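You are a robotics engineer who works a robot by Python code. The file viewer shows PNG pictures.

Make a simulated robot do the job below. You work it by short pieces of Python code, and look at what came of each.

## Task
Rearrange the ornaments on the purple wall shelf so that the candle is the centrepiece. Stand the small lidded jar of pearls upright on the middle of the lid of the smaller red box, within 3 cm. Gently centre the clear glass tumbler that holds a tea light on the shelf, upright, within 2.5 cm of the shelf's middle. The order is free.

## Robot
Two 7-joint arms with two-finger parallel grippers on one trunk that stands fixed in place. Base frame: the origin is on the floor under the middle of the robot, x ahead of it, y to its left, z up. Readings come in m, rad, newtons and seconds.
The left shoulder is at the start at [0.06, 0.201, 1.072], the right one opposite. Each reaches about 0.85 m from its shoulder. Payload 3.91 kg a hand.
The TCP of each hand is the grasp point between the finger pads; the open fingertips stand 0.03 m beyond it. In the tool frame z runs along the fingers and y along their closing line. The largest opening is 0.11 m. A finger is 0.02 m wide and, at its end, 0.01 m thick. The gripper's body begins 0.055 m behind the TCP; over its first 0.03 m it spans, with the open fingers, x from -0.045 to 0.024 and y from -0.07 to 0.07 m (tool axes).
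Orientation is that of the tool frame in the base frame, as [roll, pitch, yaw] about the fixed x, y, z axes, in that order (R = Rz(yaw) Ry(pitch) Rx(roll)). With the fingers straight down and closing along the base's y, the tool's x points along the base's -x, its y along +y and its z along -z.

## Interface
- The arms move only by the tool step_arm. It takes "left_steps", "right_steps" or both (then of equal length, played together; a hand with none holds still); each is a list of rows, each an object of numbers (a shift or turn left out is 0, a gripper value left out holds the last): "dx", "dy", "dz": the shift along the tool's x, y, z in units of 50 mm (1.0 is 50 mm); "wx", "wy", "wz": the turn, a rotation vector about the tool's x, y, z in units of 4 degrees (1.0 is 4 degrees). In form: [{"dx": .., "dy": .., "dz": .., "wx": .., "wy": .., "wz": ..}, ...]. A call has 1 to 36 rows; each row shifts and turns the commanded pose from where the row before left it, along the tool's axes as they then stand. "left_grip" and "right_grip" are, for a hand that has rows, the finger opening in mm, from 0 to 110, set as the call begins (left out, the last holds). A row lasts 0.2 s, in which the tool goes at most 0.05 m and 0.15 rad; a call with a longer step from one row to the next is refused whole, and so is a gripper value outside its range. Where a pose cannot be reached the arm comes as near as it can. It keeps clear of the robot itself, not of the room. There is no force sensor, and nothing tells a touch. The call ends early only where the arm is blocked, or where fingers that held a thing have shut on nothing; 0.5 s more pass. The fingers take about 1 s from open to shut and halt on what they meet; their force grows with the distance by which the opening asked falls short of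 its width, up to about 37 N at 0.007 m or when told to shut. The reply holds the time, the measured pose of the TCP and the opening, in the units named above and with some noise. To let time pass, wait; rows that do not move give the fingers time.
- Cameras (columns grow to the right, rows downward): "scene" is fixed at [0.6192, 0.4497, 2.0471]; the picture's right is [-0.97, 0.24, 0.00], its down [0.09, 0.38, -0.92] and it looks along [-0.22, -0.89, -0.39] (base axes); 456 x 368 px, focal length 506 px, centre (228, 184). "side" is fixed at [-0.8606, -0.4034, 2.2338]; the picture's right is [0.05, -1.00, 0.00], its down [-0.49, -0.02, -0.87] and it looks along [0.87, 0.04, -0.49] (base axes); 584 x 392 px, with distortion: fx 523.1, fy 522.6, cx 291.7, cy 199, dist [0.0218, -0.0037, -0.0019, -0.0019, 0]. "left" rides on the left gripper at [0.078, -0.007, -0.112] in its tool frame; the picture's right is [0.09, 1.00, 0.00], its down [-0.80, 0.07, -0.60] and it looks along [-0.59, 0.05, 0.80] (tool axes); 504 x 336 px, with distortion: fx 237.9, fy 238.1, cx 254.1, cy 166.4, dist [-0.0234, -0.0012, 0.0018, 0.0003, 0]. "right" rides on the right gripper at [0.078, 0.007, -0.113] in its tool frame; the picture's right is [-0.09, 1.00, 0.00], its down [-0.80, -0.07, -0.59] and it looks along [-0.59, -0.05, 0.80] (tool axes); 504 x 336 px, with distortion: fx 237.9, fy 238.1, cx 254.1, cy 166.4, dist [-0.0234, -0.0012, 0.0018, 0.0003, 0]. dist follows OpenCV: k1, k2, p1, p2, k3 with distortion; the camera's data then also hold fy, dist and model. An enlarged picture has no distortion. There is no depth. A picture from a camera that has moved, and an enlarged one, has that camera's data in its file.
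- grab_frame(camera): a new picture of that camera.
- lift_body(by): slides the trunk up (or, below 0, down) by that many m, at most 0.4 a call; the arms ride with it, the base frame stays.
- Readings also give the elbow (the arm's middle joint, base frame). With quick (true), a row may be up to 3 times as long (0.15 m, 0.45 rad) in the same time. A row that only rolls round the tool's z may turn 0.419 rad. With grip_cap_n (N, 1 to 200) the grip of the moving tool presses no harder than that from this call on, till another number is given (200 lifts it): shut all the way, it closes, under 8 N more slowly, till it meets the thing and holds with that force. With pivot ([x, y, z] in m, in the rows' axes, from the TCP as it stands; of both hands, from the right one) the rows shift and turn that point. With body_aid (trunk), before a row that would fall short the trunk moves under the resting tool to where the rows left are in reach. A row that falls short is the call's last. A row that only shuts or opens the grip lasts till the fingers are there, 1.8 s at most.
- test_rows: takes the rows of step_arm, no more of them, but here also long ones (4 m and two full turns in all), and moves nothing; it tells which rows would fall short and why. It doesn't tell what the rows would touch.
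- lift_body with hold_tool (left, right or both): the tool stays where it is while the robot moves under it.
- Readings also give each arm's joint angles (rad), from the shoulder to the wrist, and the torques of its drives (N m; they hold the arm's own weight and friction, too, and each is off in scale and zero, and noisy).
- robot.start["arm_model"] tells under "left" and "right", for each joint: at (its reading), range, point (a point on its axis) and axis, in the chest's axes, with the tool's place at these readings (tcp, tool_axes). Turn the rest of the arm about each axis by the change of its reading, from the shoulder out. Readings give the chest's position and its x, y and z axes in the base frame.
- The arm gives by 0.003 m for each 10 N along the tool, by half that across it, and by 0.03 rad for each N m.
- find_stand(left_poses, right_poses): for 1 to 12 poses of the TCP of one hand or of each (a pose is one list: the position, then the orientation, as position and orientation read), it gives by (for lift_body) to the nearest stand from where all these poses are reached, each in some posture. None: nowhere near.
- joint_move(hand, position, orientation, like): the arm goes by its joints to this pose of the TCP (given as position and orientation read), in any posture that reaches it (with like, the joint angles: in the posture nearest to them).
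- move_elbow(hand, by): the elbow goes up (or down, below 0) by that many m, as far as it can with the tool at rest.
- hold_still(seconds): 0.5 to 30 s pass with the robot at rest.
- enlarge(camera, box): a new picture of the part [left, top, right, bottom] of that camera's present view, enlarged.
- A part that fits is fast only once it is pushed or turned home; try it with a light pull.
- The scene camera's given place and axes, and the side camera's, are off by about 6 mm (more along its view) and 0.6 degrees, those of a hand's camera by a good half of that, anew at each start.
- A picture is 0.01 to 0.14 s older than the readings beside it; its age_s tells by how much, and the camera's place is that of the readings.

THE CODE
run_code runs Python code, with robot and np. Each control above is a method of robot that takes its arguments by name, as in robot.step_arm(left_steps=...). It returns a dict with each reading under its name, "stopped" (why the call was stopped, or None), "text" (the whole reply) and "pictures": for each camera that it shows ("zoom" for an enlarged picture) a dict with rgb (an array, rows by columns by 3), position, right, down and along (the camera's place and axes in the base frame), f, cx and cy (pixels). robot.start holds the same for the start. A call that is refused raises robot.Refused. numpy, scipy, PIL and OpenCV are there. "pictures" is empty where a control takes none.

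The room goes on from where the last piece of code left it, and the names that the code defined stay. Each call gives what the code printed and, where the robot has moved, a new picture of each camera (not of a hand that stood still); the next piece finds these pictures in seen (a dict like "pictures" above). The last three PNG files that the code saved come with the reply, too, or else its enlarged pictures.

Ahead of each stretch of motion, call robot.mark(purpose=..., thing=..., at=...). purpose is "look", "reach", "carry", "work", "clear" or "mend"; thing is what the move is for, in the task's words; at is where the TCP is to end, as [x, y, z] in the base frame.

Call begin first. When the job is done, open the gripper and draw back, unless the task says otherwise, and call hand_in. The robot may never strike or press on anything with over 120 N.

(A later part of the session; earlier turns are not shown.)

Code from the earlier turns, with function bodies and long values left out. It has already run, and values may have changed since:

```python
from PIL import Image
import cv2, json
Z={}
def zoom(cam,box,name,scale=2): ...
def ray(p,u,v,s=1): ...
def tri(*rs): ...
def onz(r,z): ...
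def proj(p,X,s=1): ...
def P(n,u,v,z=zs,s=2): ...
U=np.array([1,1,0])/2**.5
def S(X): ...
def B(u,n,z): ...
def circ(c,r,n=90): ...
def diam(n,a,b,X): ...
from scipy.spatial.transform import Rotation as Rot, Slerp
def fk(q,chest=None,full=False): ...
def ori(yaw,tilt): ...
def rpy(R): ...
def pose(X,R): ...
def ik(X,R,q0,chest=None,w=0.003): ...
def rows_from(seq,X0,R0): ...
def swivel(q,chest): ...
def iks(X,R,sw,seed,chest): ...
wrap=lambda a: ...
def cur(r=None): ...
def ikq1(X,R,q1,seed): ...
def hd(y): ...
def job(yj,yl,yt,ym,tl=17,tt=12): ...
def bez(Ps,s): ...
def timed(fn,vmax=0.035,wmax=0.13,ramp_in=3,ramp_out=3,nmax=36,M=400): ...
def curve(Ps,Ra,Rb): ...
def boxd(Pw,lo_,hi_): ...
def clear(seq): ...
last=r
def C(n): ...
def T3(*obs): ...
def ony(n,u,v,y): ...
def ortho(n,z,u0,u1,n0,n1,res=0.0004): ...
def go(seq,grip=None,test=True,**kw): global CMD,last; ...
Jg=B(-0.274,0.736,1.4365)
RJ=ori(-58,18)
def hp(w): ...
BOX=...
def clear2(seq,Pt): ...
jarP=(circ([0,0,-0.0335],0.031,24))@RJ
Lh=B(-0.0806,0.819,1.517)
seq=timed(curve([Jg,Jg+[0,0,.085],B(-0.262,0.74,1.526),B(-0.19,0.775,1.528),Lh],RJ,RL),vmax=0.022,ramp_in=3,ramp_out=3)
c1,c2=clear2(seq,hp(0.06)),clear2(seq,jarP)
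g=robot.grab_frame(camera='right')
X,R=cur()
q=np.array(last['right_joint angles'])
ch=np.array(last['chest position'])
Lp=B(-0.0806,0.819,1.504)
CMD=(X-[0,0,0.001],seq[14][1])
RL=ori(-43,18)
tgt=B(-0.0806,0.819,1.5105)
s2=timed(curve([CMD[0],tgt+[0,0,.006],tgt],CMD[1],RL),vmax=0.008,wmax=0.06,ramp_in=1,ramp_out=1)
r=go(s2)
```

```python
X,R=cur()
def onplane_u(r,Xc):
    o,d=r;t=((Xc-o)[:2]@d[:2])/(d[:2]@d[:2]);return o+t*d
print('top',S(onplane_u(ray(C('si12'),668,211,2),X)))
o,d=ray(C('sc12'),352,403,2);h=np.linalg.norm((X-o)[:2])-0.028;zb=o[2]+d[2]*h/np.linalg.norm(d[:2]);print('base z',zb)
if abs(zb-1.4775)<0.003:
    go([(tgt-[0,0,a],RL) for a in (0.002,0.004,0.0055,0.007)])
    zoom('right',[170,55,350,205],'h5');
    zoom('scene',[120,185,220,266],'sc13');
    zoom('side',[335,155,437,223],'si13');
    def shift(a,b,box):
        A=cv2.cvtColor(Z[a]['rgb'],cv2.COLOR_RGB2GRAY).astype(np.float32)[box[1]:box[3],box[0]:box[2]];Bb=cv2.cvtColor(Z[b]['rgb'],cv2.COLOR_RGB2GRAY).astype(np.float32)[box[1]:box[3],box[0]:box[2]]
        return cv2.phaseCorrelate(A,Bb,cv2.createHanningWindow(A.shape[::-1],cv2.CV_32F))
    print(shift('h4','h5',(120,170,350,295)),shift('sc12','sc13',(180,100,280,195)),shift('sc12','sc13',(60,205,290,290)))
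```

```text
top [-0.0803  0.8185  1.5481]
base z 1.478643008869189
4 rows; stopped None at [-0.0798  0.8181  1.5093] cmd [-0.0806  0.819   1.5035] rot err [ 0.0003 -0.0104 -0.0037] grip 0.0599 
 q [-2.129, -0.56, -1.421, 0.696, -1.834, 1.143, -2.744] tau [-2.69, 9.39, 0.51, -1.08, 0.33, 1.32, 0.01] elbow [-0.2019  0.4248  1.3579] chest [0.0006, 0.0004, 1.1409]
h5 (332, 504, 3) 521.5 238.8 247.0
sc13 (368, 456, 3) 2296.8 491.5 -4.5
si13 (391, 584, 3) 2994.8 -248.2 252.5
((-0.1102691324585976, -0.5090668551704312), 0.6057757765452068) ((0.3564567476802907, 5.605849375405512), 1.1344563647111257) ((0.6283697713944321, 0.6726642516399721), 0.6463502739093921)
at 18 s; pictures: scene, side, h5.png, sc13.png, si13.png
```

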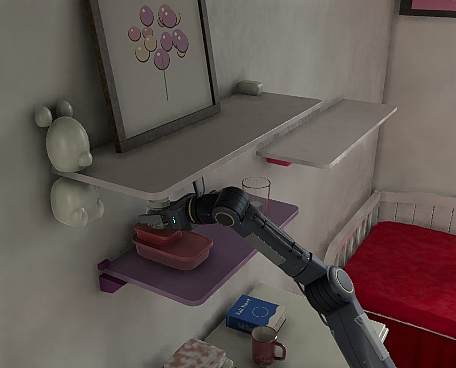

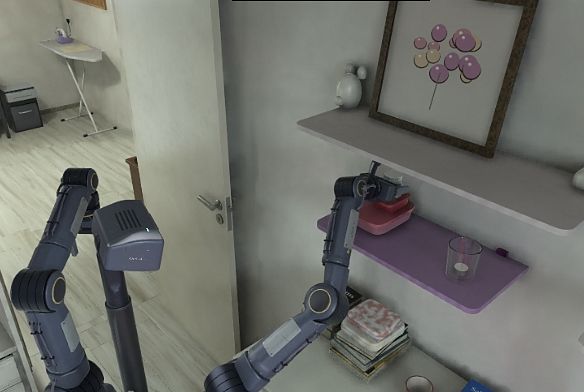

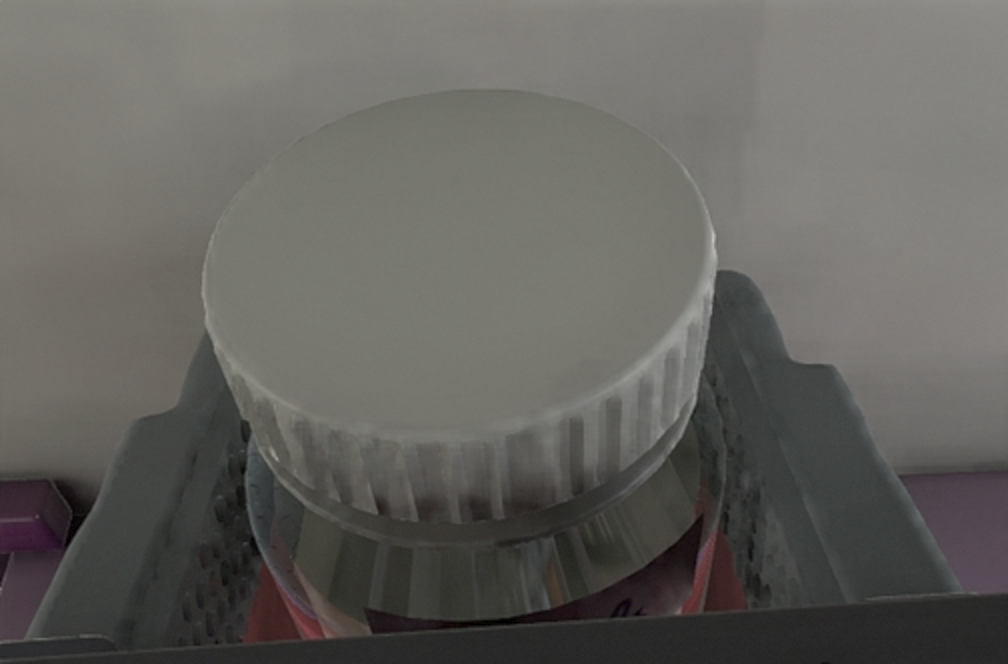

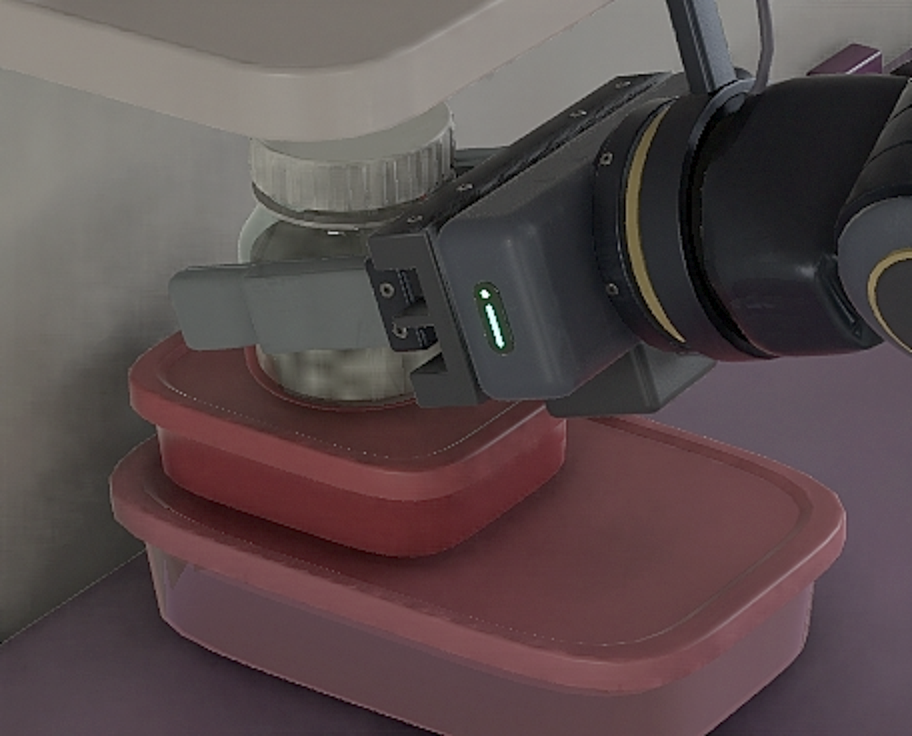

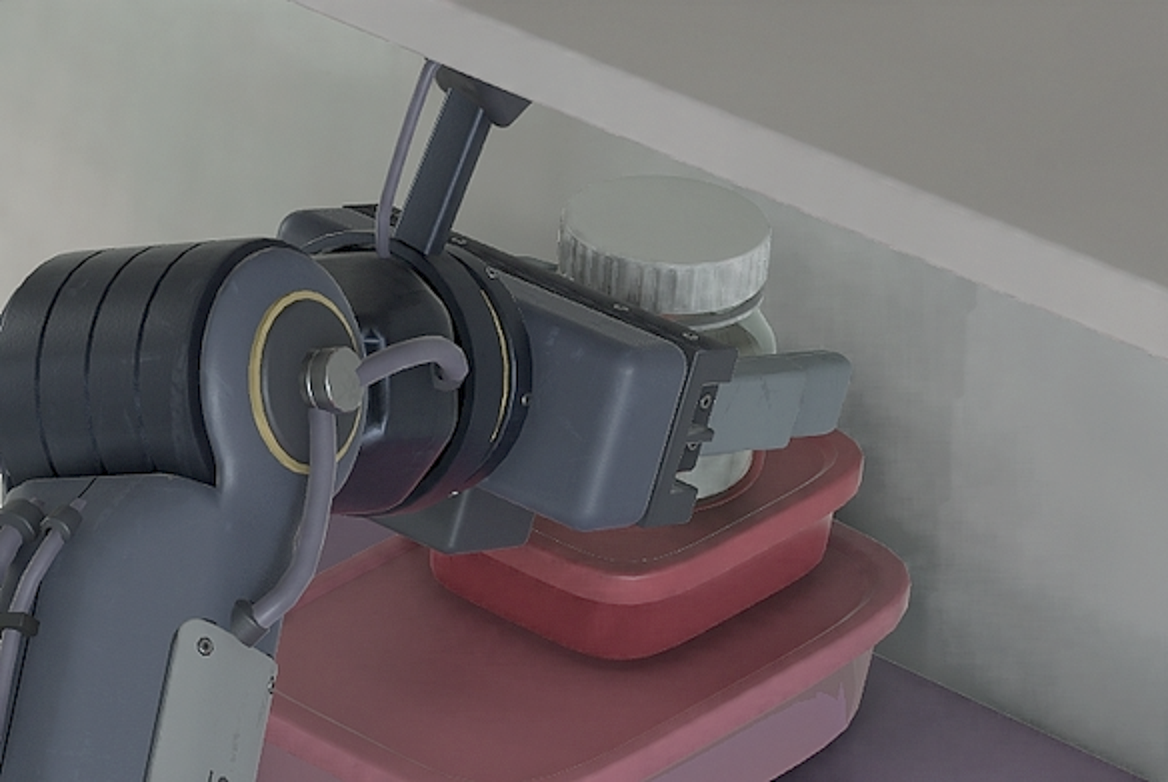

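```python
def P(n,u,v,z=1.4035,s=2): return S(onz(ray(C(n),u,v,s),z))
E={'back':[P('si3',660,196),P('si1',335,0),P('si2',1160,557),P('sc1',0,340),P('sc2',708,0),P('sc2',0,466)],
'front':[P('si3',0,492),P('si4',120,580),P('si4',470,778),P('sc1',910,503),P('sc1',665,734),P('sc3',910,400)],
'right':[P('si3',840,289),P('si3',420,645),P('sc1',205,208),P('sc1',910,381)],
'left':[P('si4',110,516),P('si4',770,189),P('sc3',125,273),P('sc3',700,497)]}
for k,v in E.items(): print(k,np.array(v)[:,1 if k in('back','front') else 0])
mu=(np.mean(E['right'],0)[0]+np.mean(E['left'],0)[0])/2;mn=(np.mean(E['back'],0)[1]+np.mean(E['front'],0)[1])/2;print('middle',mu,mn)
print('big right edge',P('sc2',700,295,1.446),P('sc2',800,328,1.446))
def cyl(seq,Pt,c,r_,z0,z1):
    m=9
    for X,R in seq:
        s=S(X+Pt@R.T);m=min(m,np.hypot(np.maximum(0,np.linalg.norm(s[:,:2]-c,axis=1)-r_),np.maximum(0,np.maximum(z0-s[:,2],s[:,2]-z1))).min())
    return round(float(m),4)
Lr=B(-0.0806,0.819,1.508)
yt=-62;RT=ori(yt,10);Tc=B(-0.3883,0.7206,1.451);Tg=Tc-0.002*hd(yt);Tpre=Tg-0.085*hd(yt)+[0,0,0.012]
sl=Slerp([0,1],Rot.from_matrix([RL,RT]))
Ps=[Lr,Lr-0.13*hd(-43)+[0,0,.006],B(-0.10,0.60,1.515),B(-0.27,0.60,1.49),Tpre-0.06*hd(yt)+[0,0,.008],Tpre]
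sm=lambda s:(lambda x:x*x*(3-2*x))(float(np.clip(s,0,1)))
fn=lambda s:(bez(Ps,s),sl(sm((s-0.1)/0.8)).as_matrix())
seqT=timed(fn,vmax=0.028,ramp_in=3,ramp_out=4)
dense=[fn(s) for s in np.linspace(0,1,150)]
print(len(seqT),clear2(dense,hp(0.11)),'jar',cyl(dense,hp(.11),[-0.08,0.8185],0.031,1.47,1.547),'tum',cyl(dense,hp(.11),[-0.3883,0.7206],0.04,1.40,1.495))
M=B(mu,mn,1.451)
for ym in(-45,-48):
    rest=[(Tg,RT),(Tg+[0,0,.02],RT),(M+[0,0,.02],ori(ym,10)),(M,ori(ym,10)),(M-0.18*hd(ym)+[0,0,.03],ori(ym,10))]
    print(robot.test_rows(right_steps=rows_from([(Lr,RL)]+seqT+rest,*CMD))['text'])
```

```text
back [0.8872 0.8884 0.8875 0.8875 0.8879 0.8877]
front [0.6228 0.6245 0.6239 0.6235 0.6226 0.6231]
right [-0.491  -0.4905 -0.4884 -0.4884]
left [0.0474 0.0472 0.0464 0.0476]
middle -0.22121449307318203 0.7555479877058602
big right edge [-0.1345  0.7463  1.446 ] [-0.1335  0.7168  1.446 ]
20 {'shelf': 0.043, 'upper': 0.031, 'big': 0.037, 'small': 0.014, 'wall': 0.033} jar 0.0134 tum 0.0455
every row is in reach
every row is in reach
at 18 s; pictures: scene, side
```

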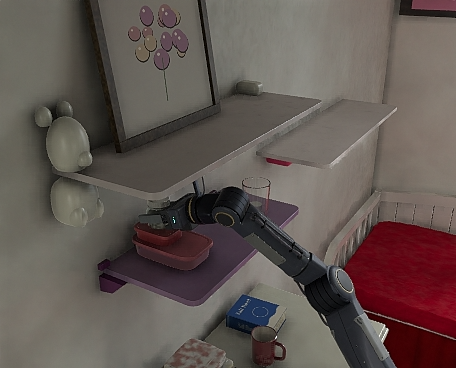

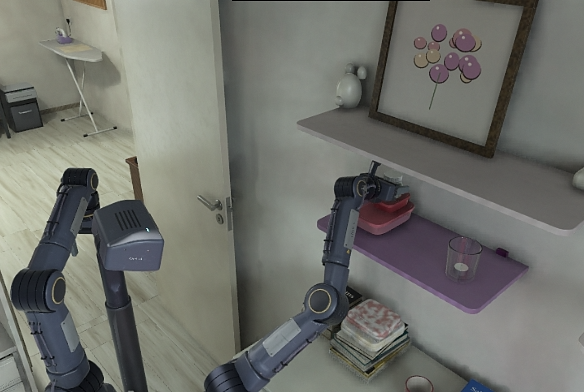

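```python
robot.mark(purpose='clear',thing='small lidded jar of pearls',at=[float(v) for v in Lr])
go([(Lr-[0,0,.0015],RL),(Lr-[0,0,.001],RL),(Lr,RL)],grip=110)
print('fingers-jar',cyl(dense,hp(.11)[:20],[-0.08,0.8185],0.031,1.47,1.547))
zoom('scene',[120,185,220,266],'sc14');
```

```text
3 rows; stopped None at [-0.0808  0.8192  1.5101] cmd [-0.0806  0.819   1.508 ] rot err [-0.0005 -0.0014 -0.0026] grip 0.1101 
 q [-2.154, -0.559, -1.431, 0.672, -1.834, 1.154, -2.761] tau [-4.36, 13.58, 1.59, -1.33, -0.48, -1.38, 0.02] elbow [-0.2     0.4239  1.3598] chest [0.0007, -0.0001, 1.1407]
fingers-jar 0.0328
sc14 (368, 456, 3) 2296.8 491.5 -4.5
at 19 s; pictures: scene, right, side, sc14.png
```

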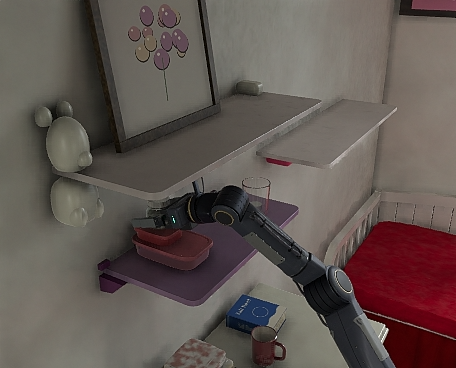

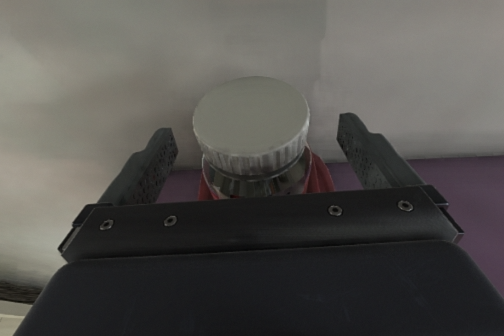

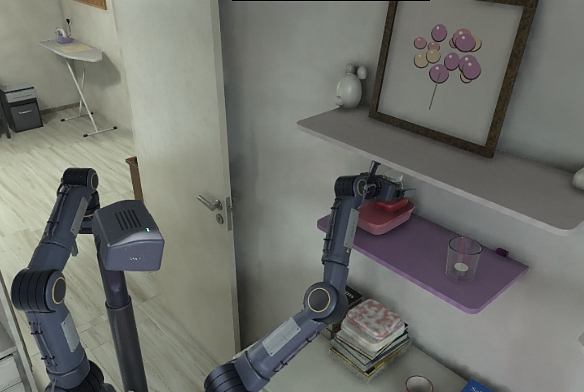

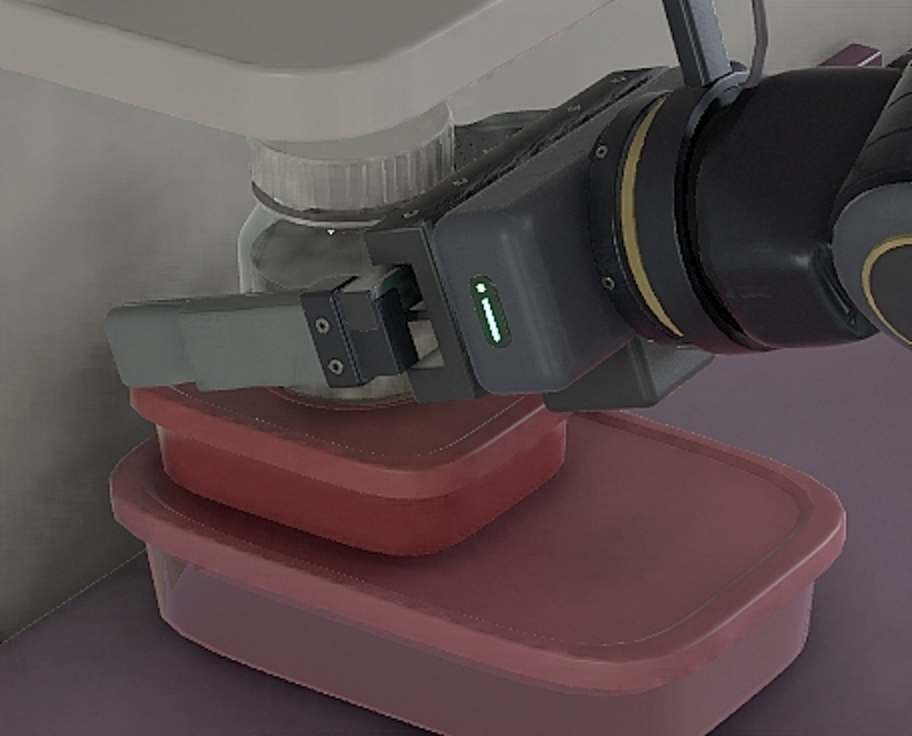

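```python
robot.mark(purpose='reach',thing='clear glass tumbler that holds a tea light',at=[float(v) for v in Tg])
r=go(seqT);print([l for l in r['text'].split('\n') if 'reach' in l])
p=zoom('right',[110,0,410,200],'h6')
a=np.array(Image.open('h6.png')).copy()
for z,rr in((1.4946,0.0398),(1.404,0.035),(1.4297,0.018)):
    for u,v in proj(C('h6'),circ(B(-0.3883,0.7206,z),rr,50),2): cv2.circle(a,(int(u),int(v)),1,(255,255,0),-1)
Image.fromarray(a).save('h6.png')
```

```text
20 rows; stopped None at [-0.3628  0.6365  1.4627] cmd [-0.3629  0.6374  1.463 ] rot err [-0.0052 -0.0018 -0.0055] grip 0.1101 
 q [-1.014, -0.948, -0.429, 1.466, -2.066, 1.323, -2.644] tau [0.4, 12.64, 2.54, -1.03, -0.66, -1.38, 0.08] elbow [-0.4059  0.2874  1.252 ] chest [-0.0003, -0.0017, 1.1419]
[]
h6 (332, 504, 3) 385.3 242.1 277.0
at 24 s; pictures: scene, right, side, h6.png
```

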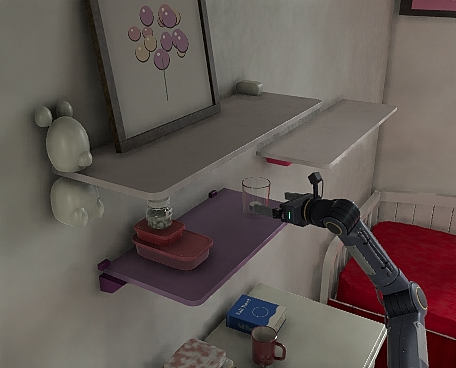

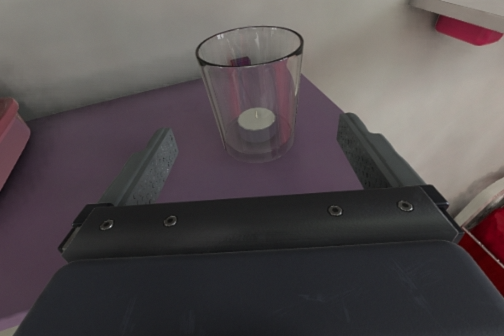

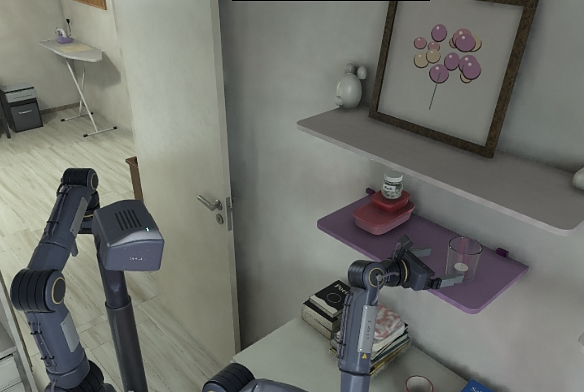

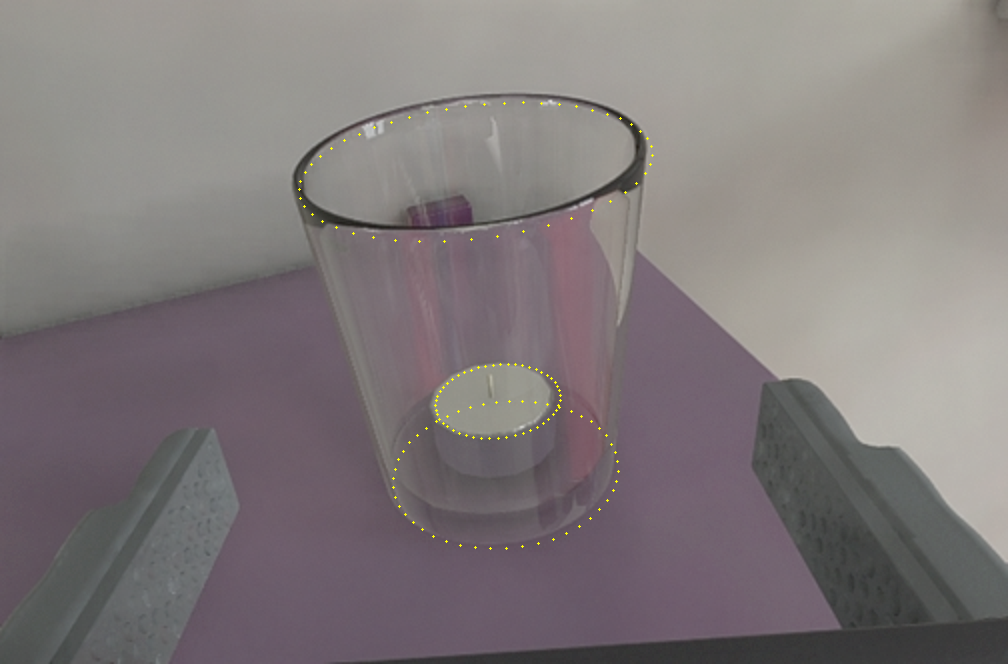

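```python
Tg=Tg+0.001*U
seq=timed(curve([CMD[0],Tg-0.035*hd(yt)+[0,0,.003],Tg],RT,RT),vmax=0.02,ramp_in=2,ramp_out=3)
robot.mark(purpose='reach',thing='clear glass tumbler that holds a tea light',at=[float(v) for v in Tg])
r=go(seq);print([l for l in r['text'].split('\n') if 'reach' in l])
zoom('scene',[220,160,320,241],'sc15');
zoom('side',[400,225,502,293],'si15');
```

```text
7 rows; stopped None at [-0.3866  0.7176  1.4502] cmd [-0.3867  0.7187  1.451 ] rot err [-0.0061 -0.0008 -0.0046] grip 0.1101 
 q [-1.189, -0.916, -0.614, 1.216, -2.122, 1.157, -2.731] tau [-0.19, 13.59, 2.75, -0.15, -0.55, -1.46, 0.04] elbow [-0.3852  0.3301  1.2506] chest [0.0002, -0.0007, 1.142]
[]
sc15 (368, 456, 3) 2296.8 37.2 109.0
si15 (391, 584, 3) 3002.0 -621.8 -149.2
at 26 s; pictures: scene, right, side, sc15.png, si15.png
```

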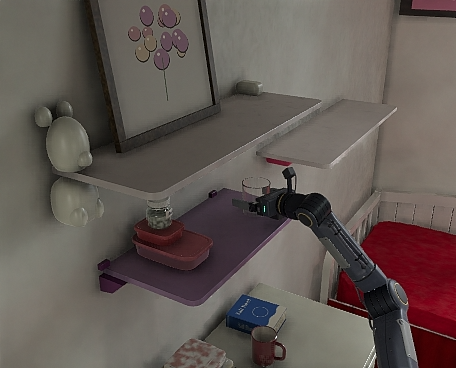

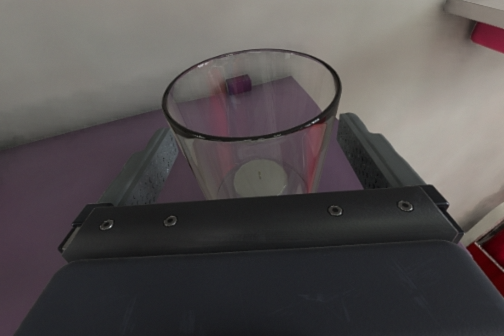

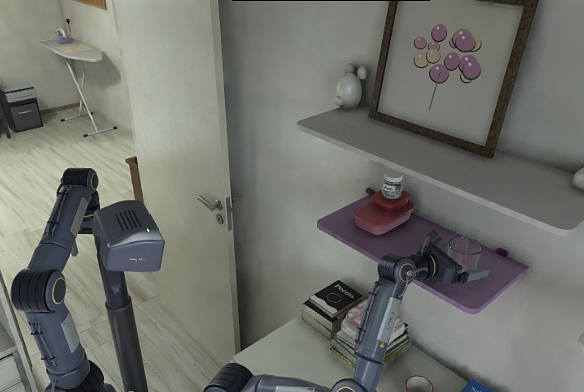

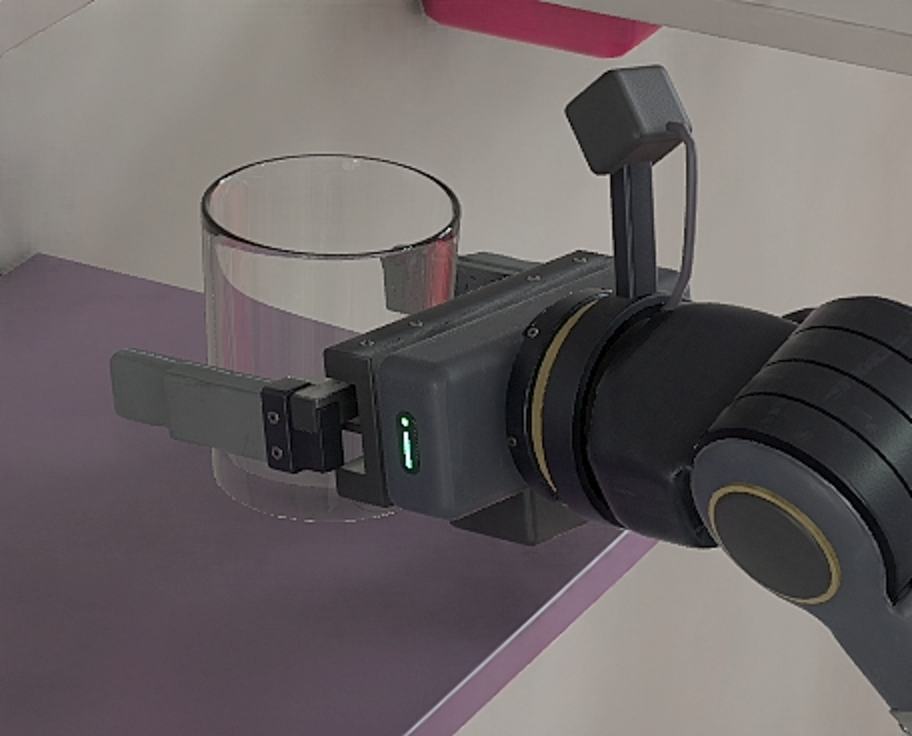

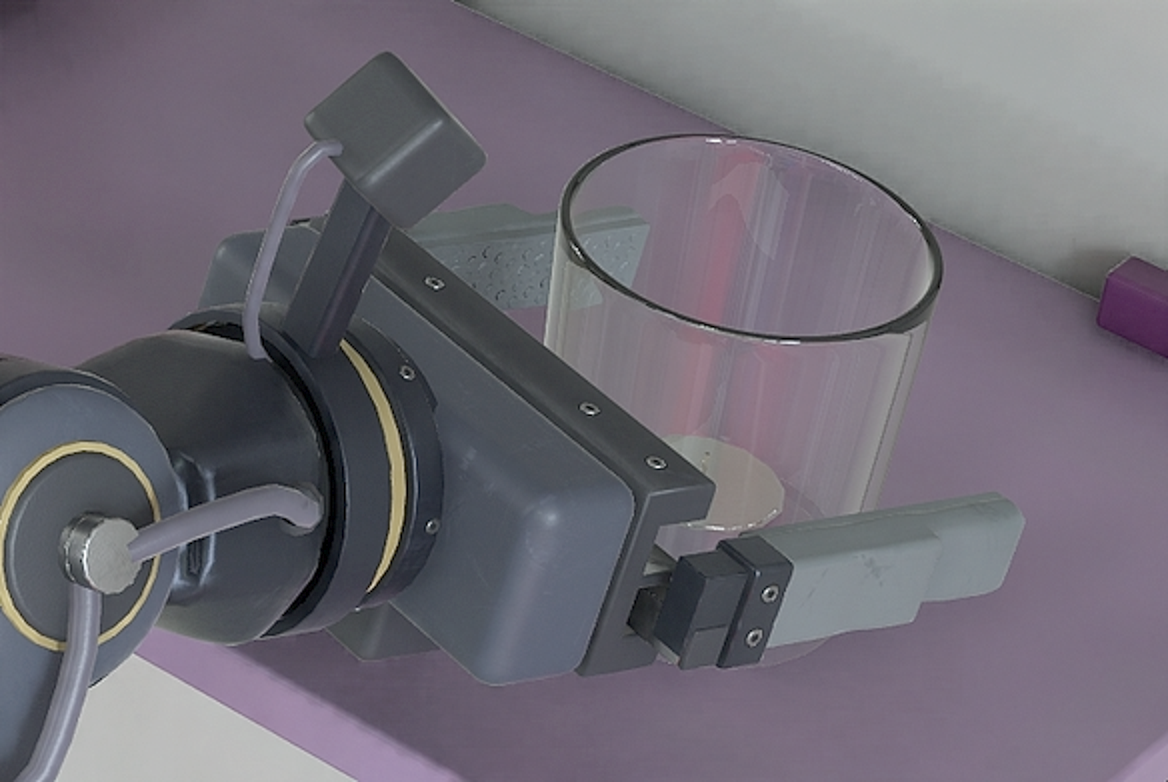

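```python
go([CMD],grip=0,grip_cap_n=15)
XT,RTm=cur();tauT=last['right_joint torques']
zoom('right',[140,35,370,205],'h7');
BOX['big']=((-0.136,0.69,1.404),(-0.025,0.88,1.446))
ym=-47;RM=ori(ym,10);Mg=B(mu,mn,1.451)-0.002*hd(ym);Mh=Mg+[0,0,.006]
seqM=timed(curve([Tg,Tg+[0,0,.035],(Tg+Mg)/2+[0,0,.025],Mg+[0,0,.035],Mh],RT,RM),vmax=0.016,ramp_in=4,ramp_out=5)
print(len(seqM),clear2(seqM,hp(.075)),clear2([(Mg,RM)],hp(.098)),robot.test_rows(right_steps=rows_from(seqM+[(Mg,RM)],*CMD))['text'])
```

```text
1 rows; stopped None at [-0.3871  0.7174  1.4502] cmd [-0.3867  0.7187  1.451 ] rot err [ 0.0028  0.0002 -0.0052] grip 0.0753 
 q [-1.185, -0.913, -0.62, 1.215, -2.122, 1.159, -2.724] tau [0.3, 13.6, 2.76, -0.06, -0.51, -1.54, -0.01] elbow [-0.3867  0.3282  1.252 ] chest [0.0002, -0.0007, 1.142]
h7 (332, 504, 3) 458.0 250.2 257.1
17 {'shelf': 0.016, 'upper': 0.077, 'big': 0.018, 'small': 0.045, 'wall': 0.099} {'shelf': 0.013, 'upper': 0.104, 'big': 0.017, 'small': 0.033, 'wall': 0.099} every row is in reach
at 29 s; pictures: scene, right, side, h7.png
```

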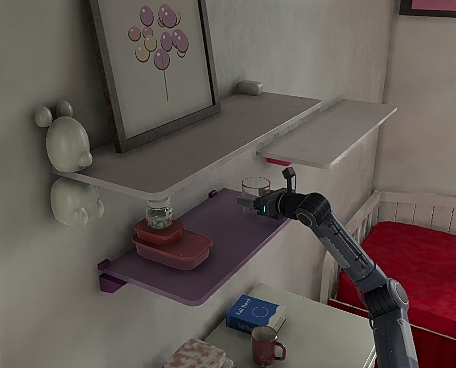

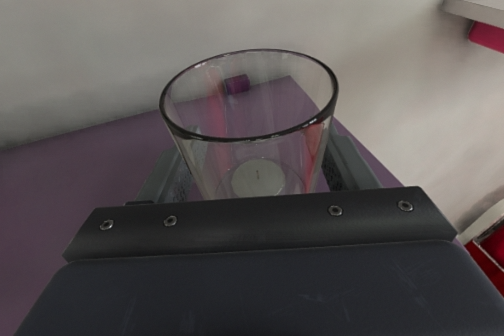

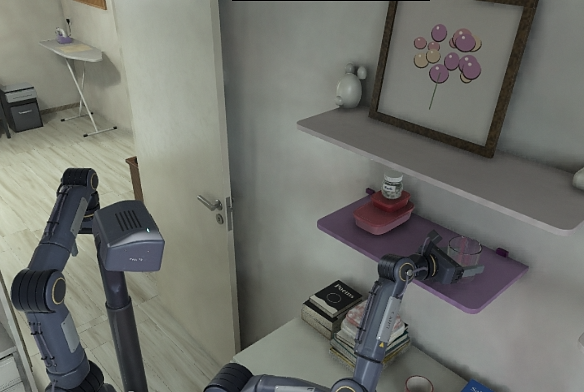

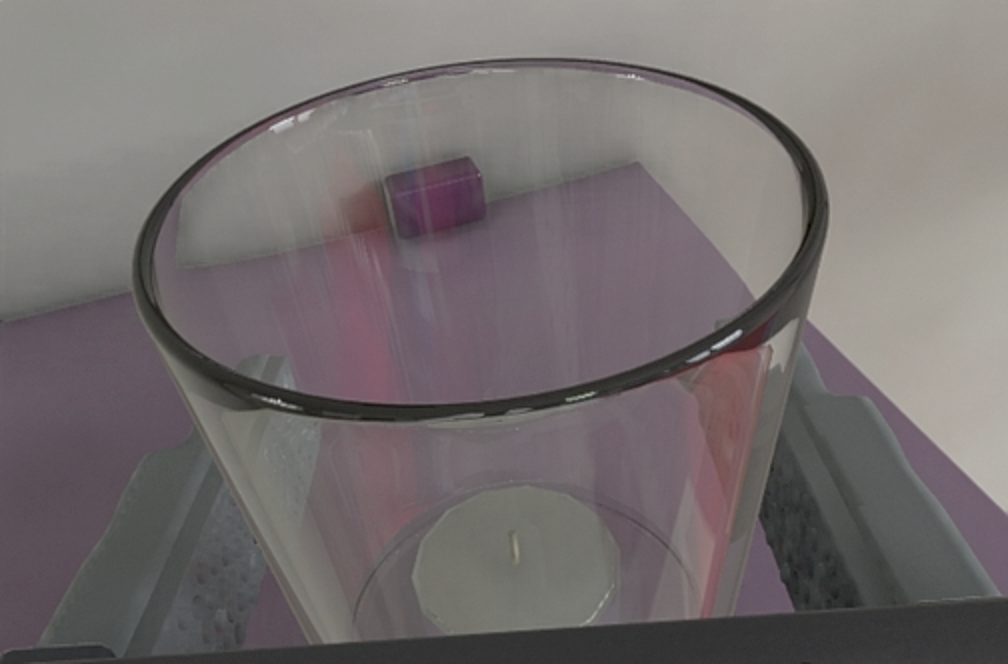

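```python
robot.mark(purpose='carry',thing='clear glass tumbler that holds a tea light',at=[float(v) for v in Mg])
r=go(seqM);print([l for l in r['text'].split('\n') if 'reach' in l])
zoom('right',[140,35,370,205],'h8');
zoom('scene',[170,180,270,261],'sc16');
zoom('side',[370,195,472,263],'si16');
```

```text
17 rows; stopped None at [-0.2206  0.7532  1.4579] cmd [-0.2211  0.7535  1.457 ] rot err [ 0.0017  0.0012 -0.0045] grip 0.0752 
 q [-1.429, -0.84, -0.75, 1.292, -2.068, 1.166, -2.628] tau [-1.41, 14.6, 3.93, -1.32, -0.73, -2.0, -0.01] elbow [-0.3462  0.38    1.2678] chest [0.0007, -0.0008, 1.1422]
[]
h8 (332, 504, 3) 458.0 250.2 257.1
sc16 (368, 456, 3) 2296.8 264.3 18.2
si16 (391, 584, 3) 2997.2 -448.8 23.4
at 33 s; pictures: scene, right, side, h8.png, sc16.png, si16.png
```

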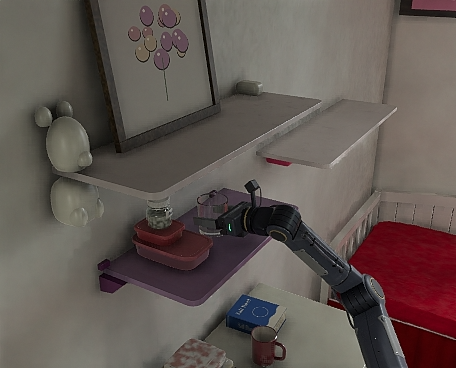

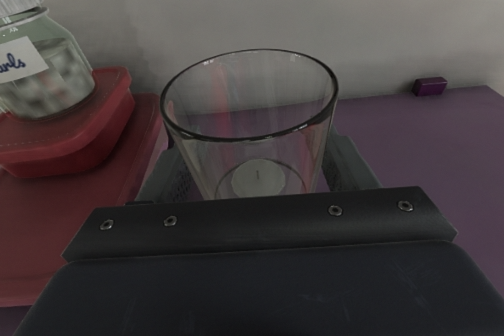

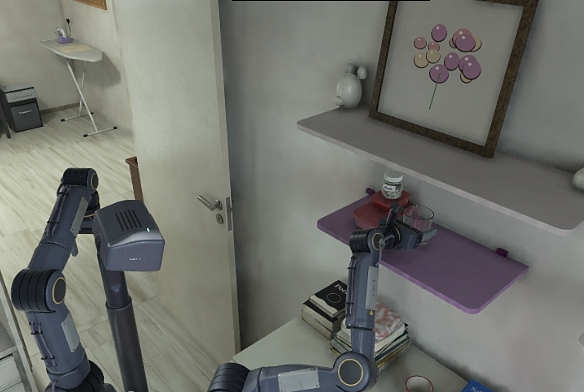

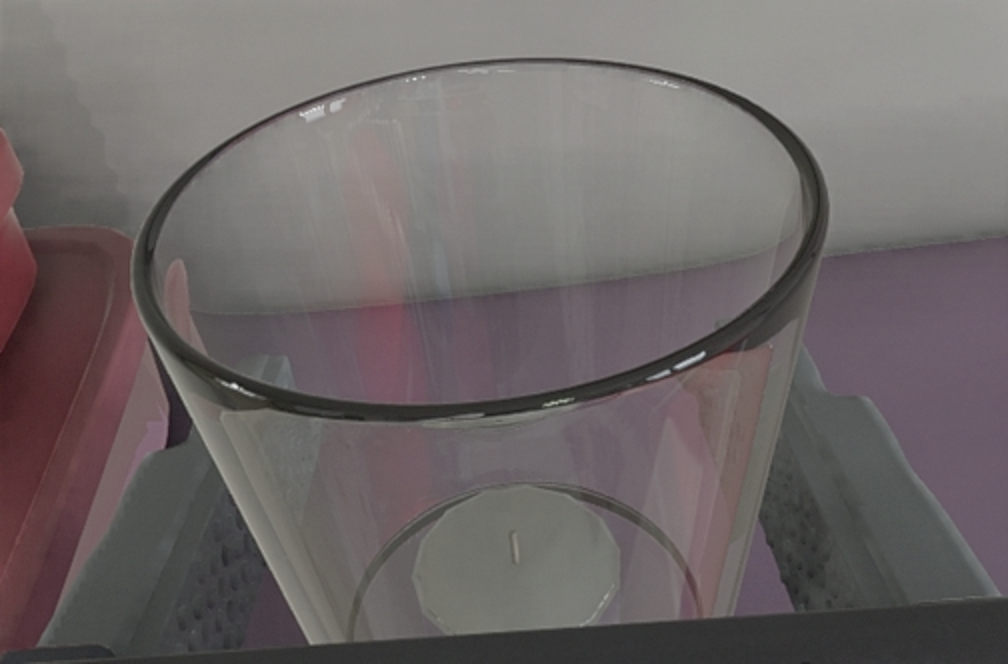

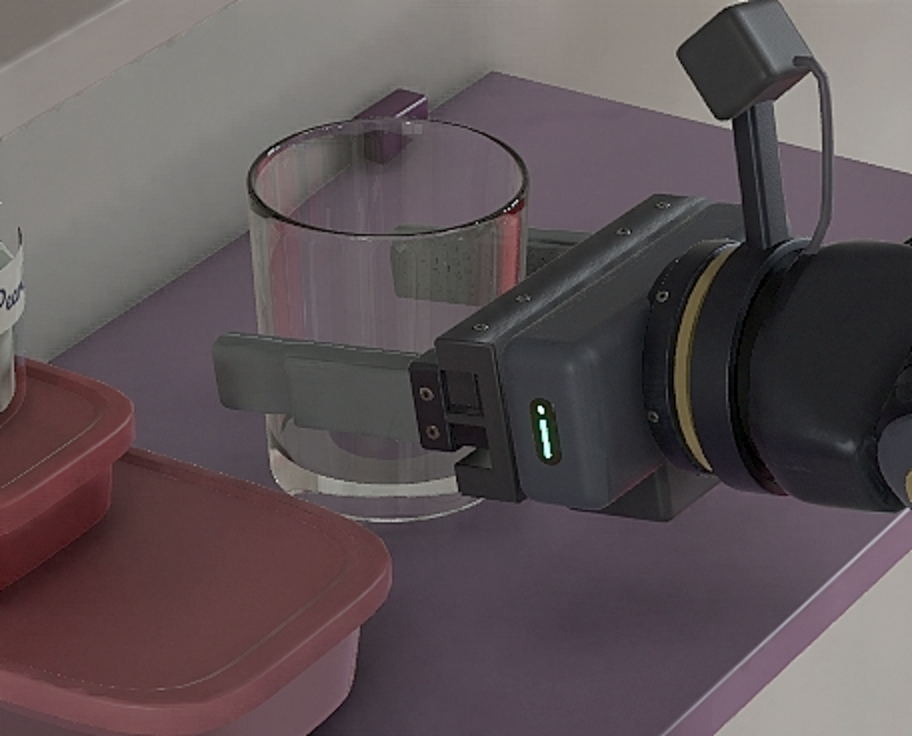

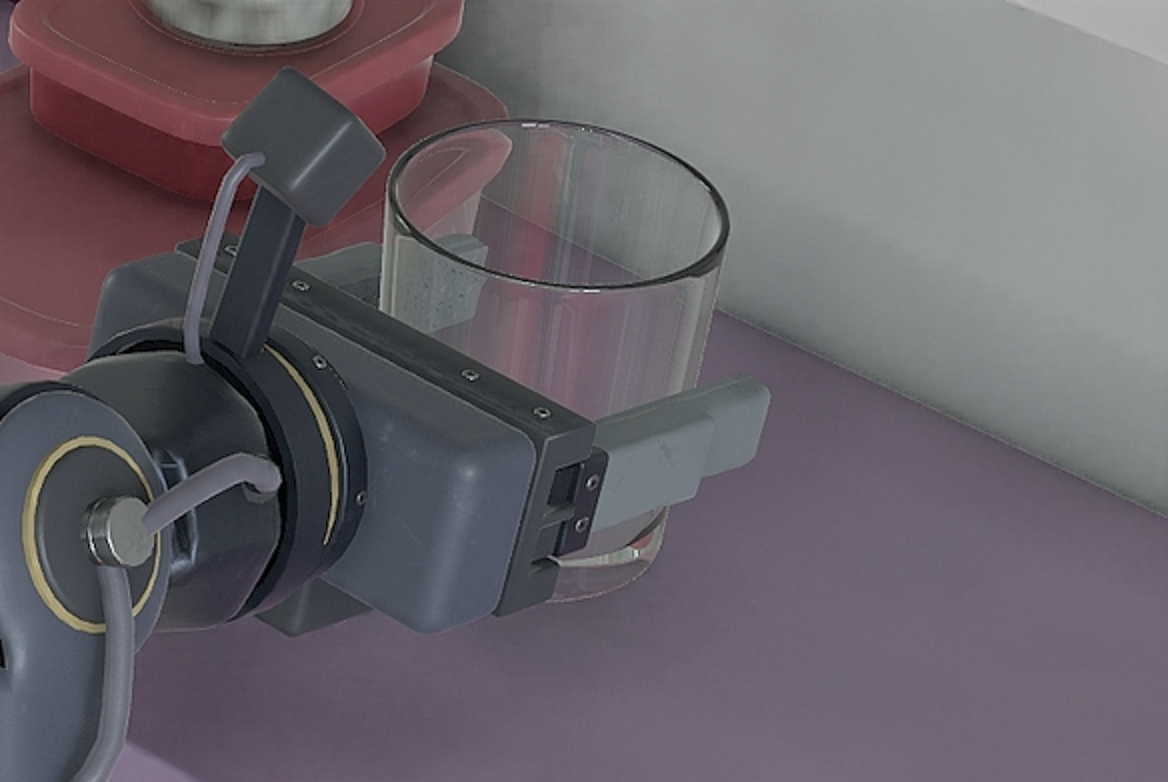

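```python
Xr,e=T3(('sc16',388,177),('si16',558,205));print(S(Xr),e)
gap=Xr[2]-1.4946;print('gap',gap,'by readings',cur()[0][2]-XT[2])
if 0.004<gap<0.009:
    d=gap+0.0007
    go([(Mh-[0,0,d*a],RM) for a in (0.25,0.5,0.7,0.87,1.0)])
    zoom('scene',[170,180,270,261],'sc17');
    zoom('side',[370,195,472,263],'si17');
```

```text
[-0.2213  0.7565  1.5012] [0.0001 0.0001]
gap 0.006569002237125643 by readings 0.00770000000000004
5 rows; stopped None at [-0.2215  0.7532  1.4506] cmd [-0.2211  0.7535  1.4497] rot err [ 0.0017 -0.0008 -0.0048] grip 0.0752 
 q [-1.417, -0.852, -0.752, 1.314, -2.073, 1.159, -2.618] tau [-1.67, 13.98, 3.79, -1.14, -0.84, -1.81, 0.04] elbow [-0.348   0.377   1.2674] chest [0.0006, -0.0008, 1.1422]
sc17 (368, 456, 3) 2296.8 264.3 18.2
si17 (391, 584, 3) 2997.2 -448.8 23.4
at 34 s; pictures: scene, right, side, sc17.png, si17.png
```

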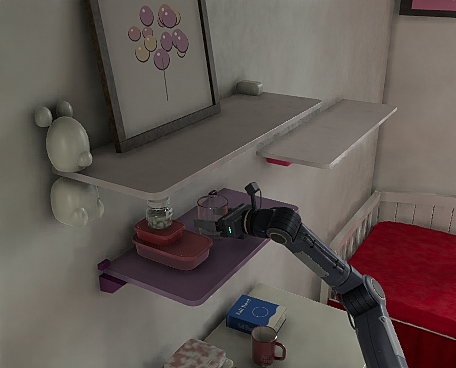

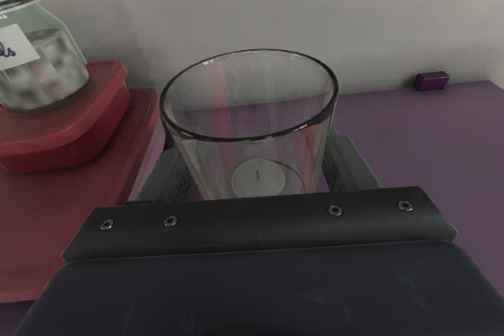

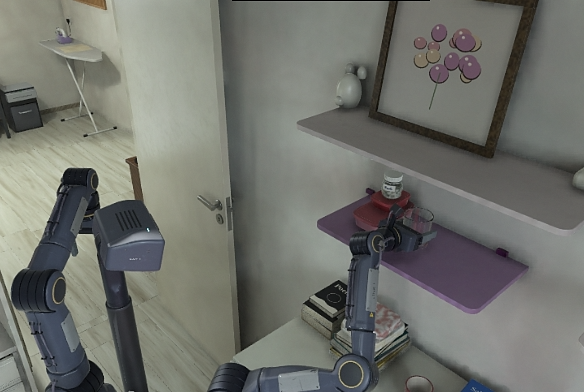

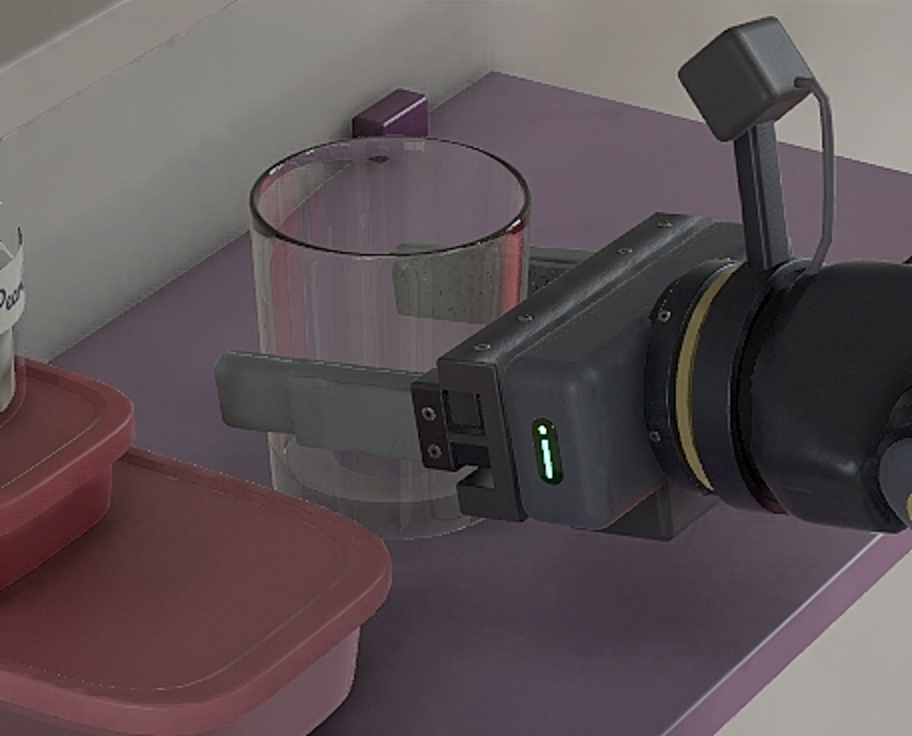

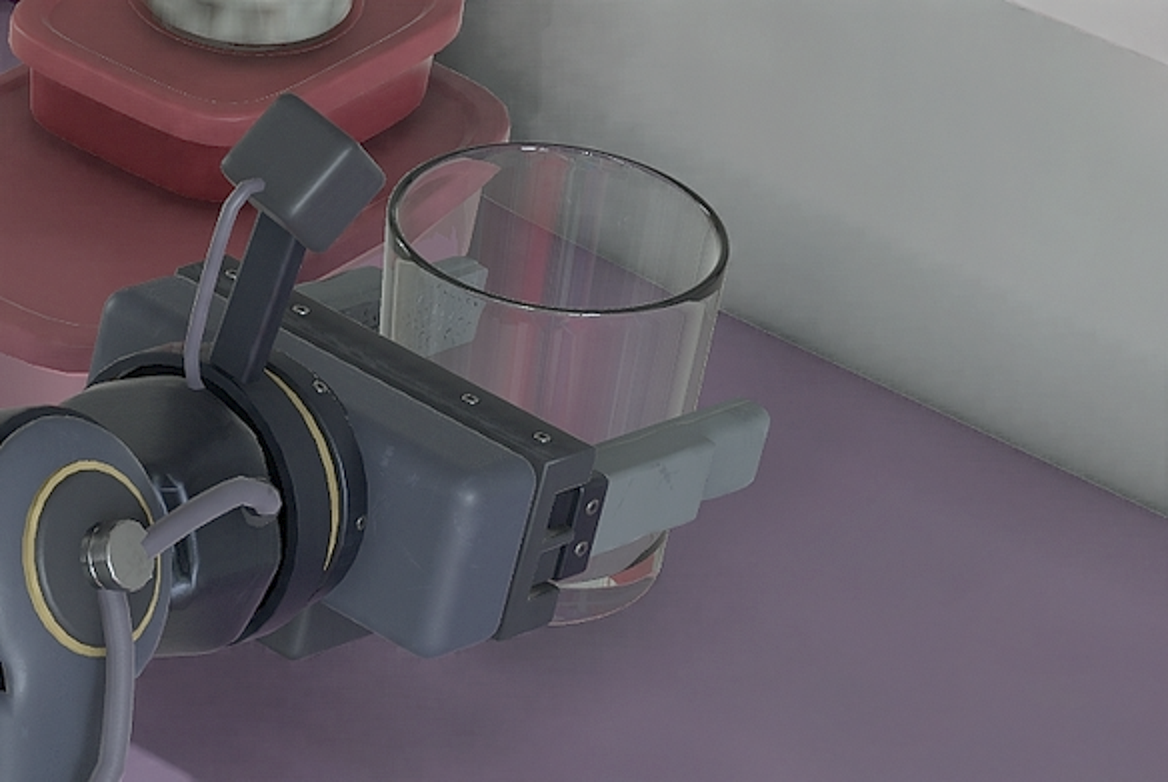

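```python
print(S(T3(('sc17',391,196),('si17',557,228))[0]))
Mr=CMD[0]-[0,0,.001]
robot.mark(purpose='clear',thing='clear glass tumbler that holds a tea light',at=[float(v) for v in Mr])
go([(Mr,RM),(Mr,RM)],grip=97)
zoom('side',[370,195,472,263],'si18');
```

```text
[-0.222   0.7561  1.4952]
2 rows; stopped None at [-0.2205  0.7524  1.4495] cmd [-0.2211  0.7535  1.4487] rot err [ 0.0017  0.0012 -0.005 ] grip 0.0971 
 q [-1.414, -0.853, -0.752, 1.318, -2.072, 1.159, -2.616] tau [-2.02, 13.15, 2.82, -1.29, -0.63, -1.41, 0.05] elbow [-0.3487  0.3782  1.2677] chest [0.0005, -0.0006, 1.1422]
si18 (391, 584, 3) 2997.2 -448.8 23.4
at 35 s; pictures: scene, right, side, si18.png
```

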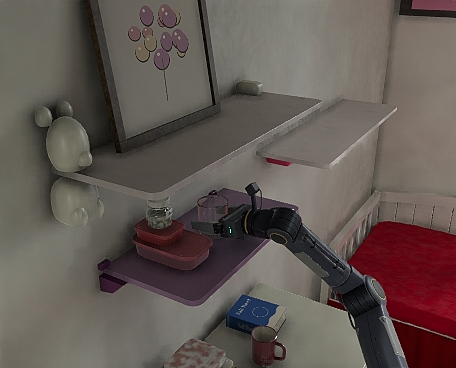

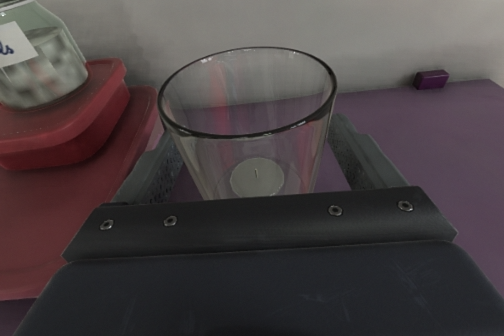

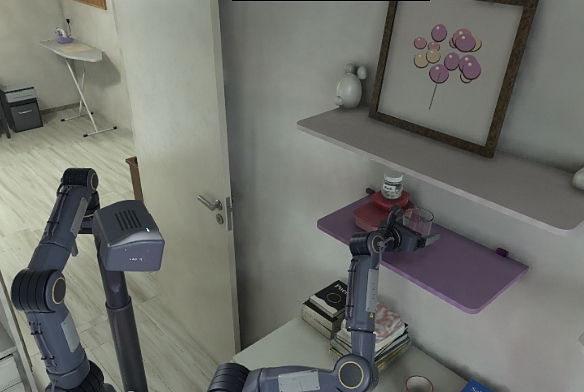

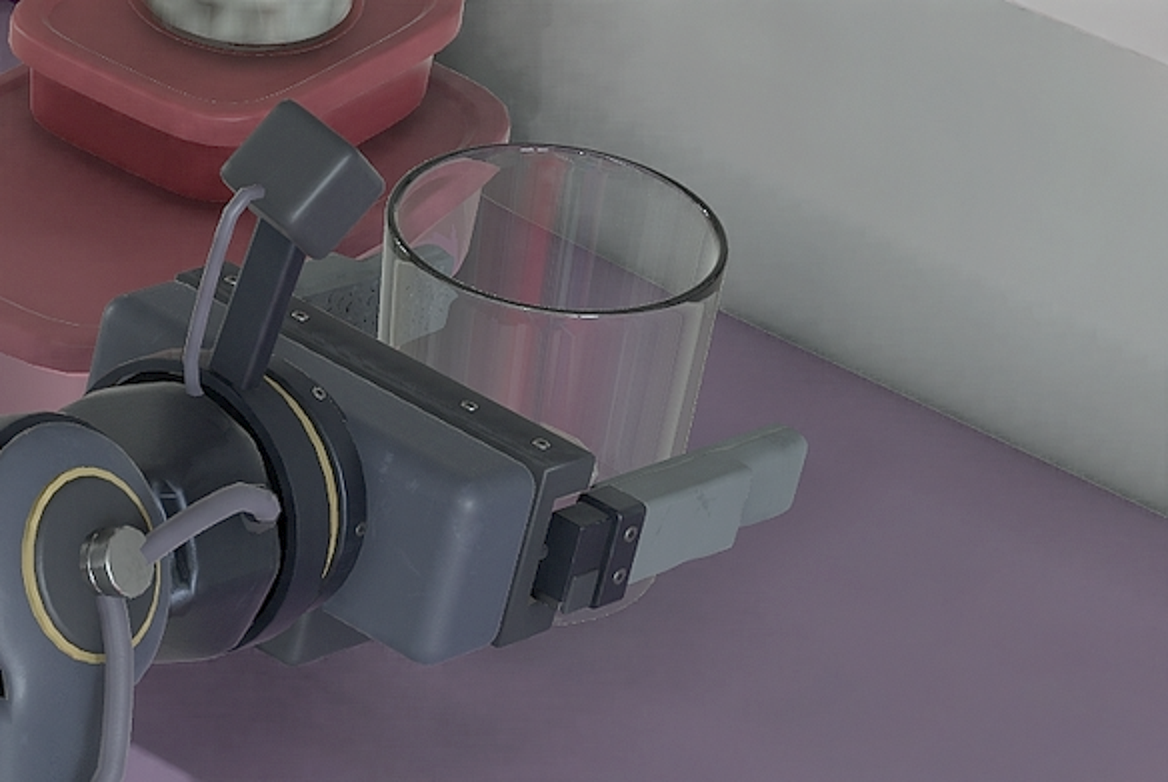

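```python
End=Mr-0.19*hd(ym)+[0,0,.03]
robot.mark(purpose='clear',thing='clear glass tumbler that holds a tea light',at=[float(v) for v in End])
r=go(timed(curve([Mr,End],RM,RM),vmax=0.028,ramp_in=3,ramp_out=3));print([l for l in r['text'].split('\n') if 'reach' in l])
zoom('scene',[126,180,242,274],'sc19');
zoom('side',[335,165,461,250],'si19');
```

```text
10 rows; stopped None at [-0.2153  0.5626  1.4785] cmd [-0.2145  0.5637  1.4787] rot err [ 0.0026 -0.0008 -0.0055] grip 0.0971 
 q [-1.084, -0.873, -0.232, 1.721, -1.899, 1.55, -2.499] tau [-0.01, 9.72, 1.67, -2.49, -0.82, -1.31, 0.07] elbow [-0.39    0.3047  1.2711] chest [0.0013, -0.0014, 1.1421]
[]
sc19 (368, 456, 3) 1979.1 400.3 15.7
si19 (391, 584, 3) 2405.6 -197.0 156.2
at 38 s; pictures: scene, right, side, sc19.png, si19.png
```

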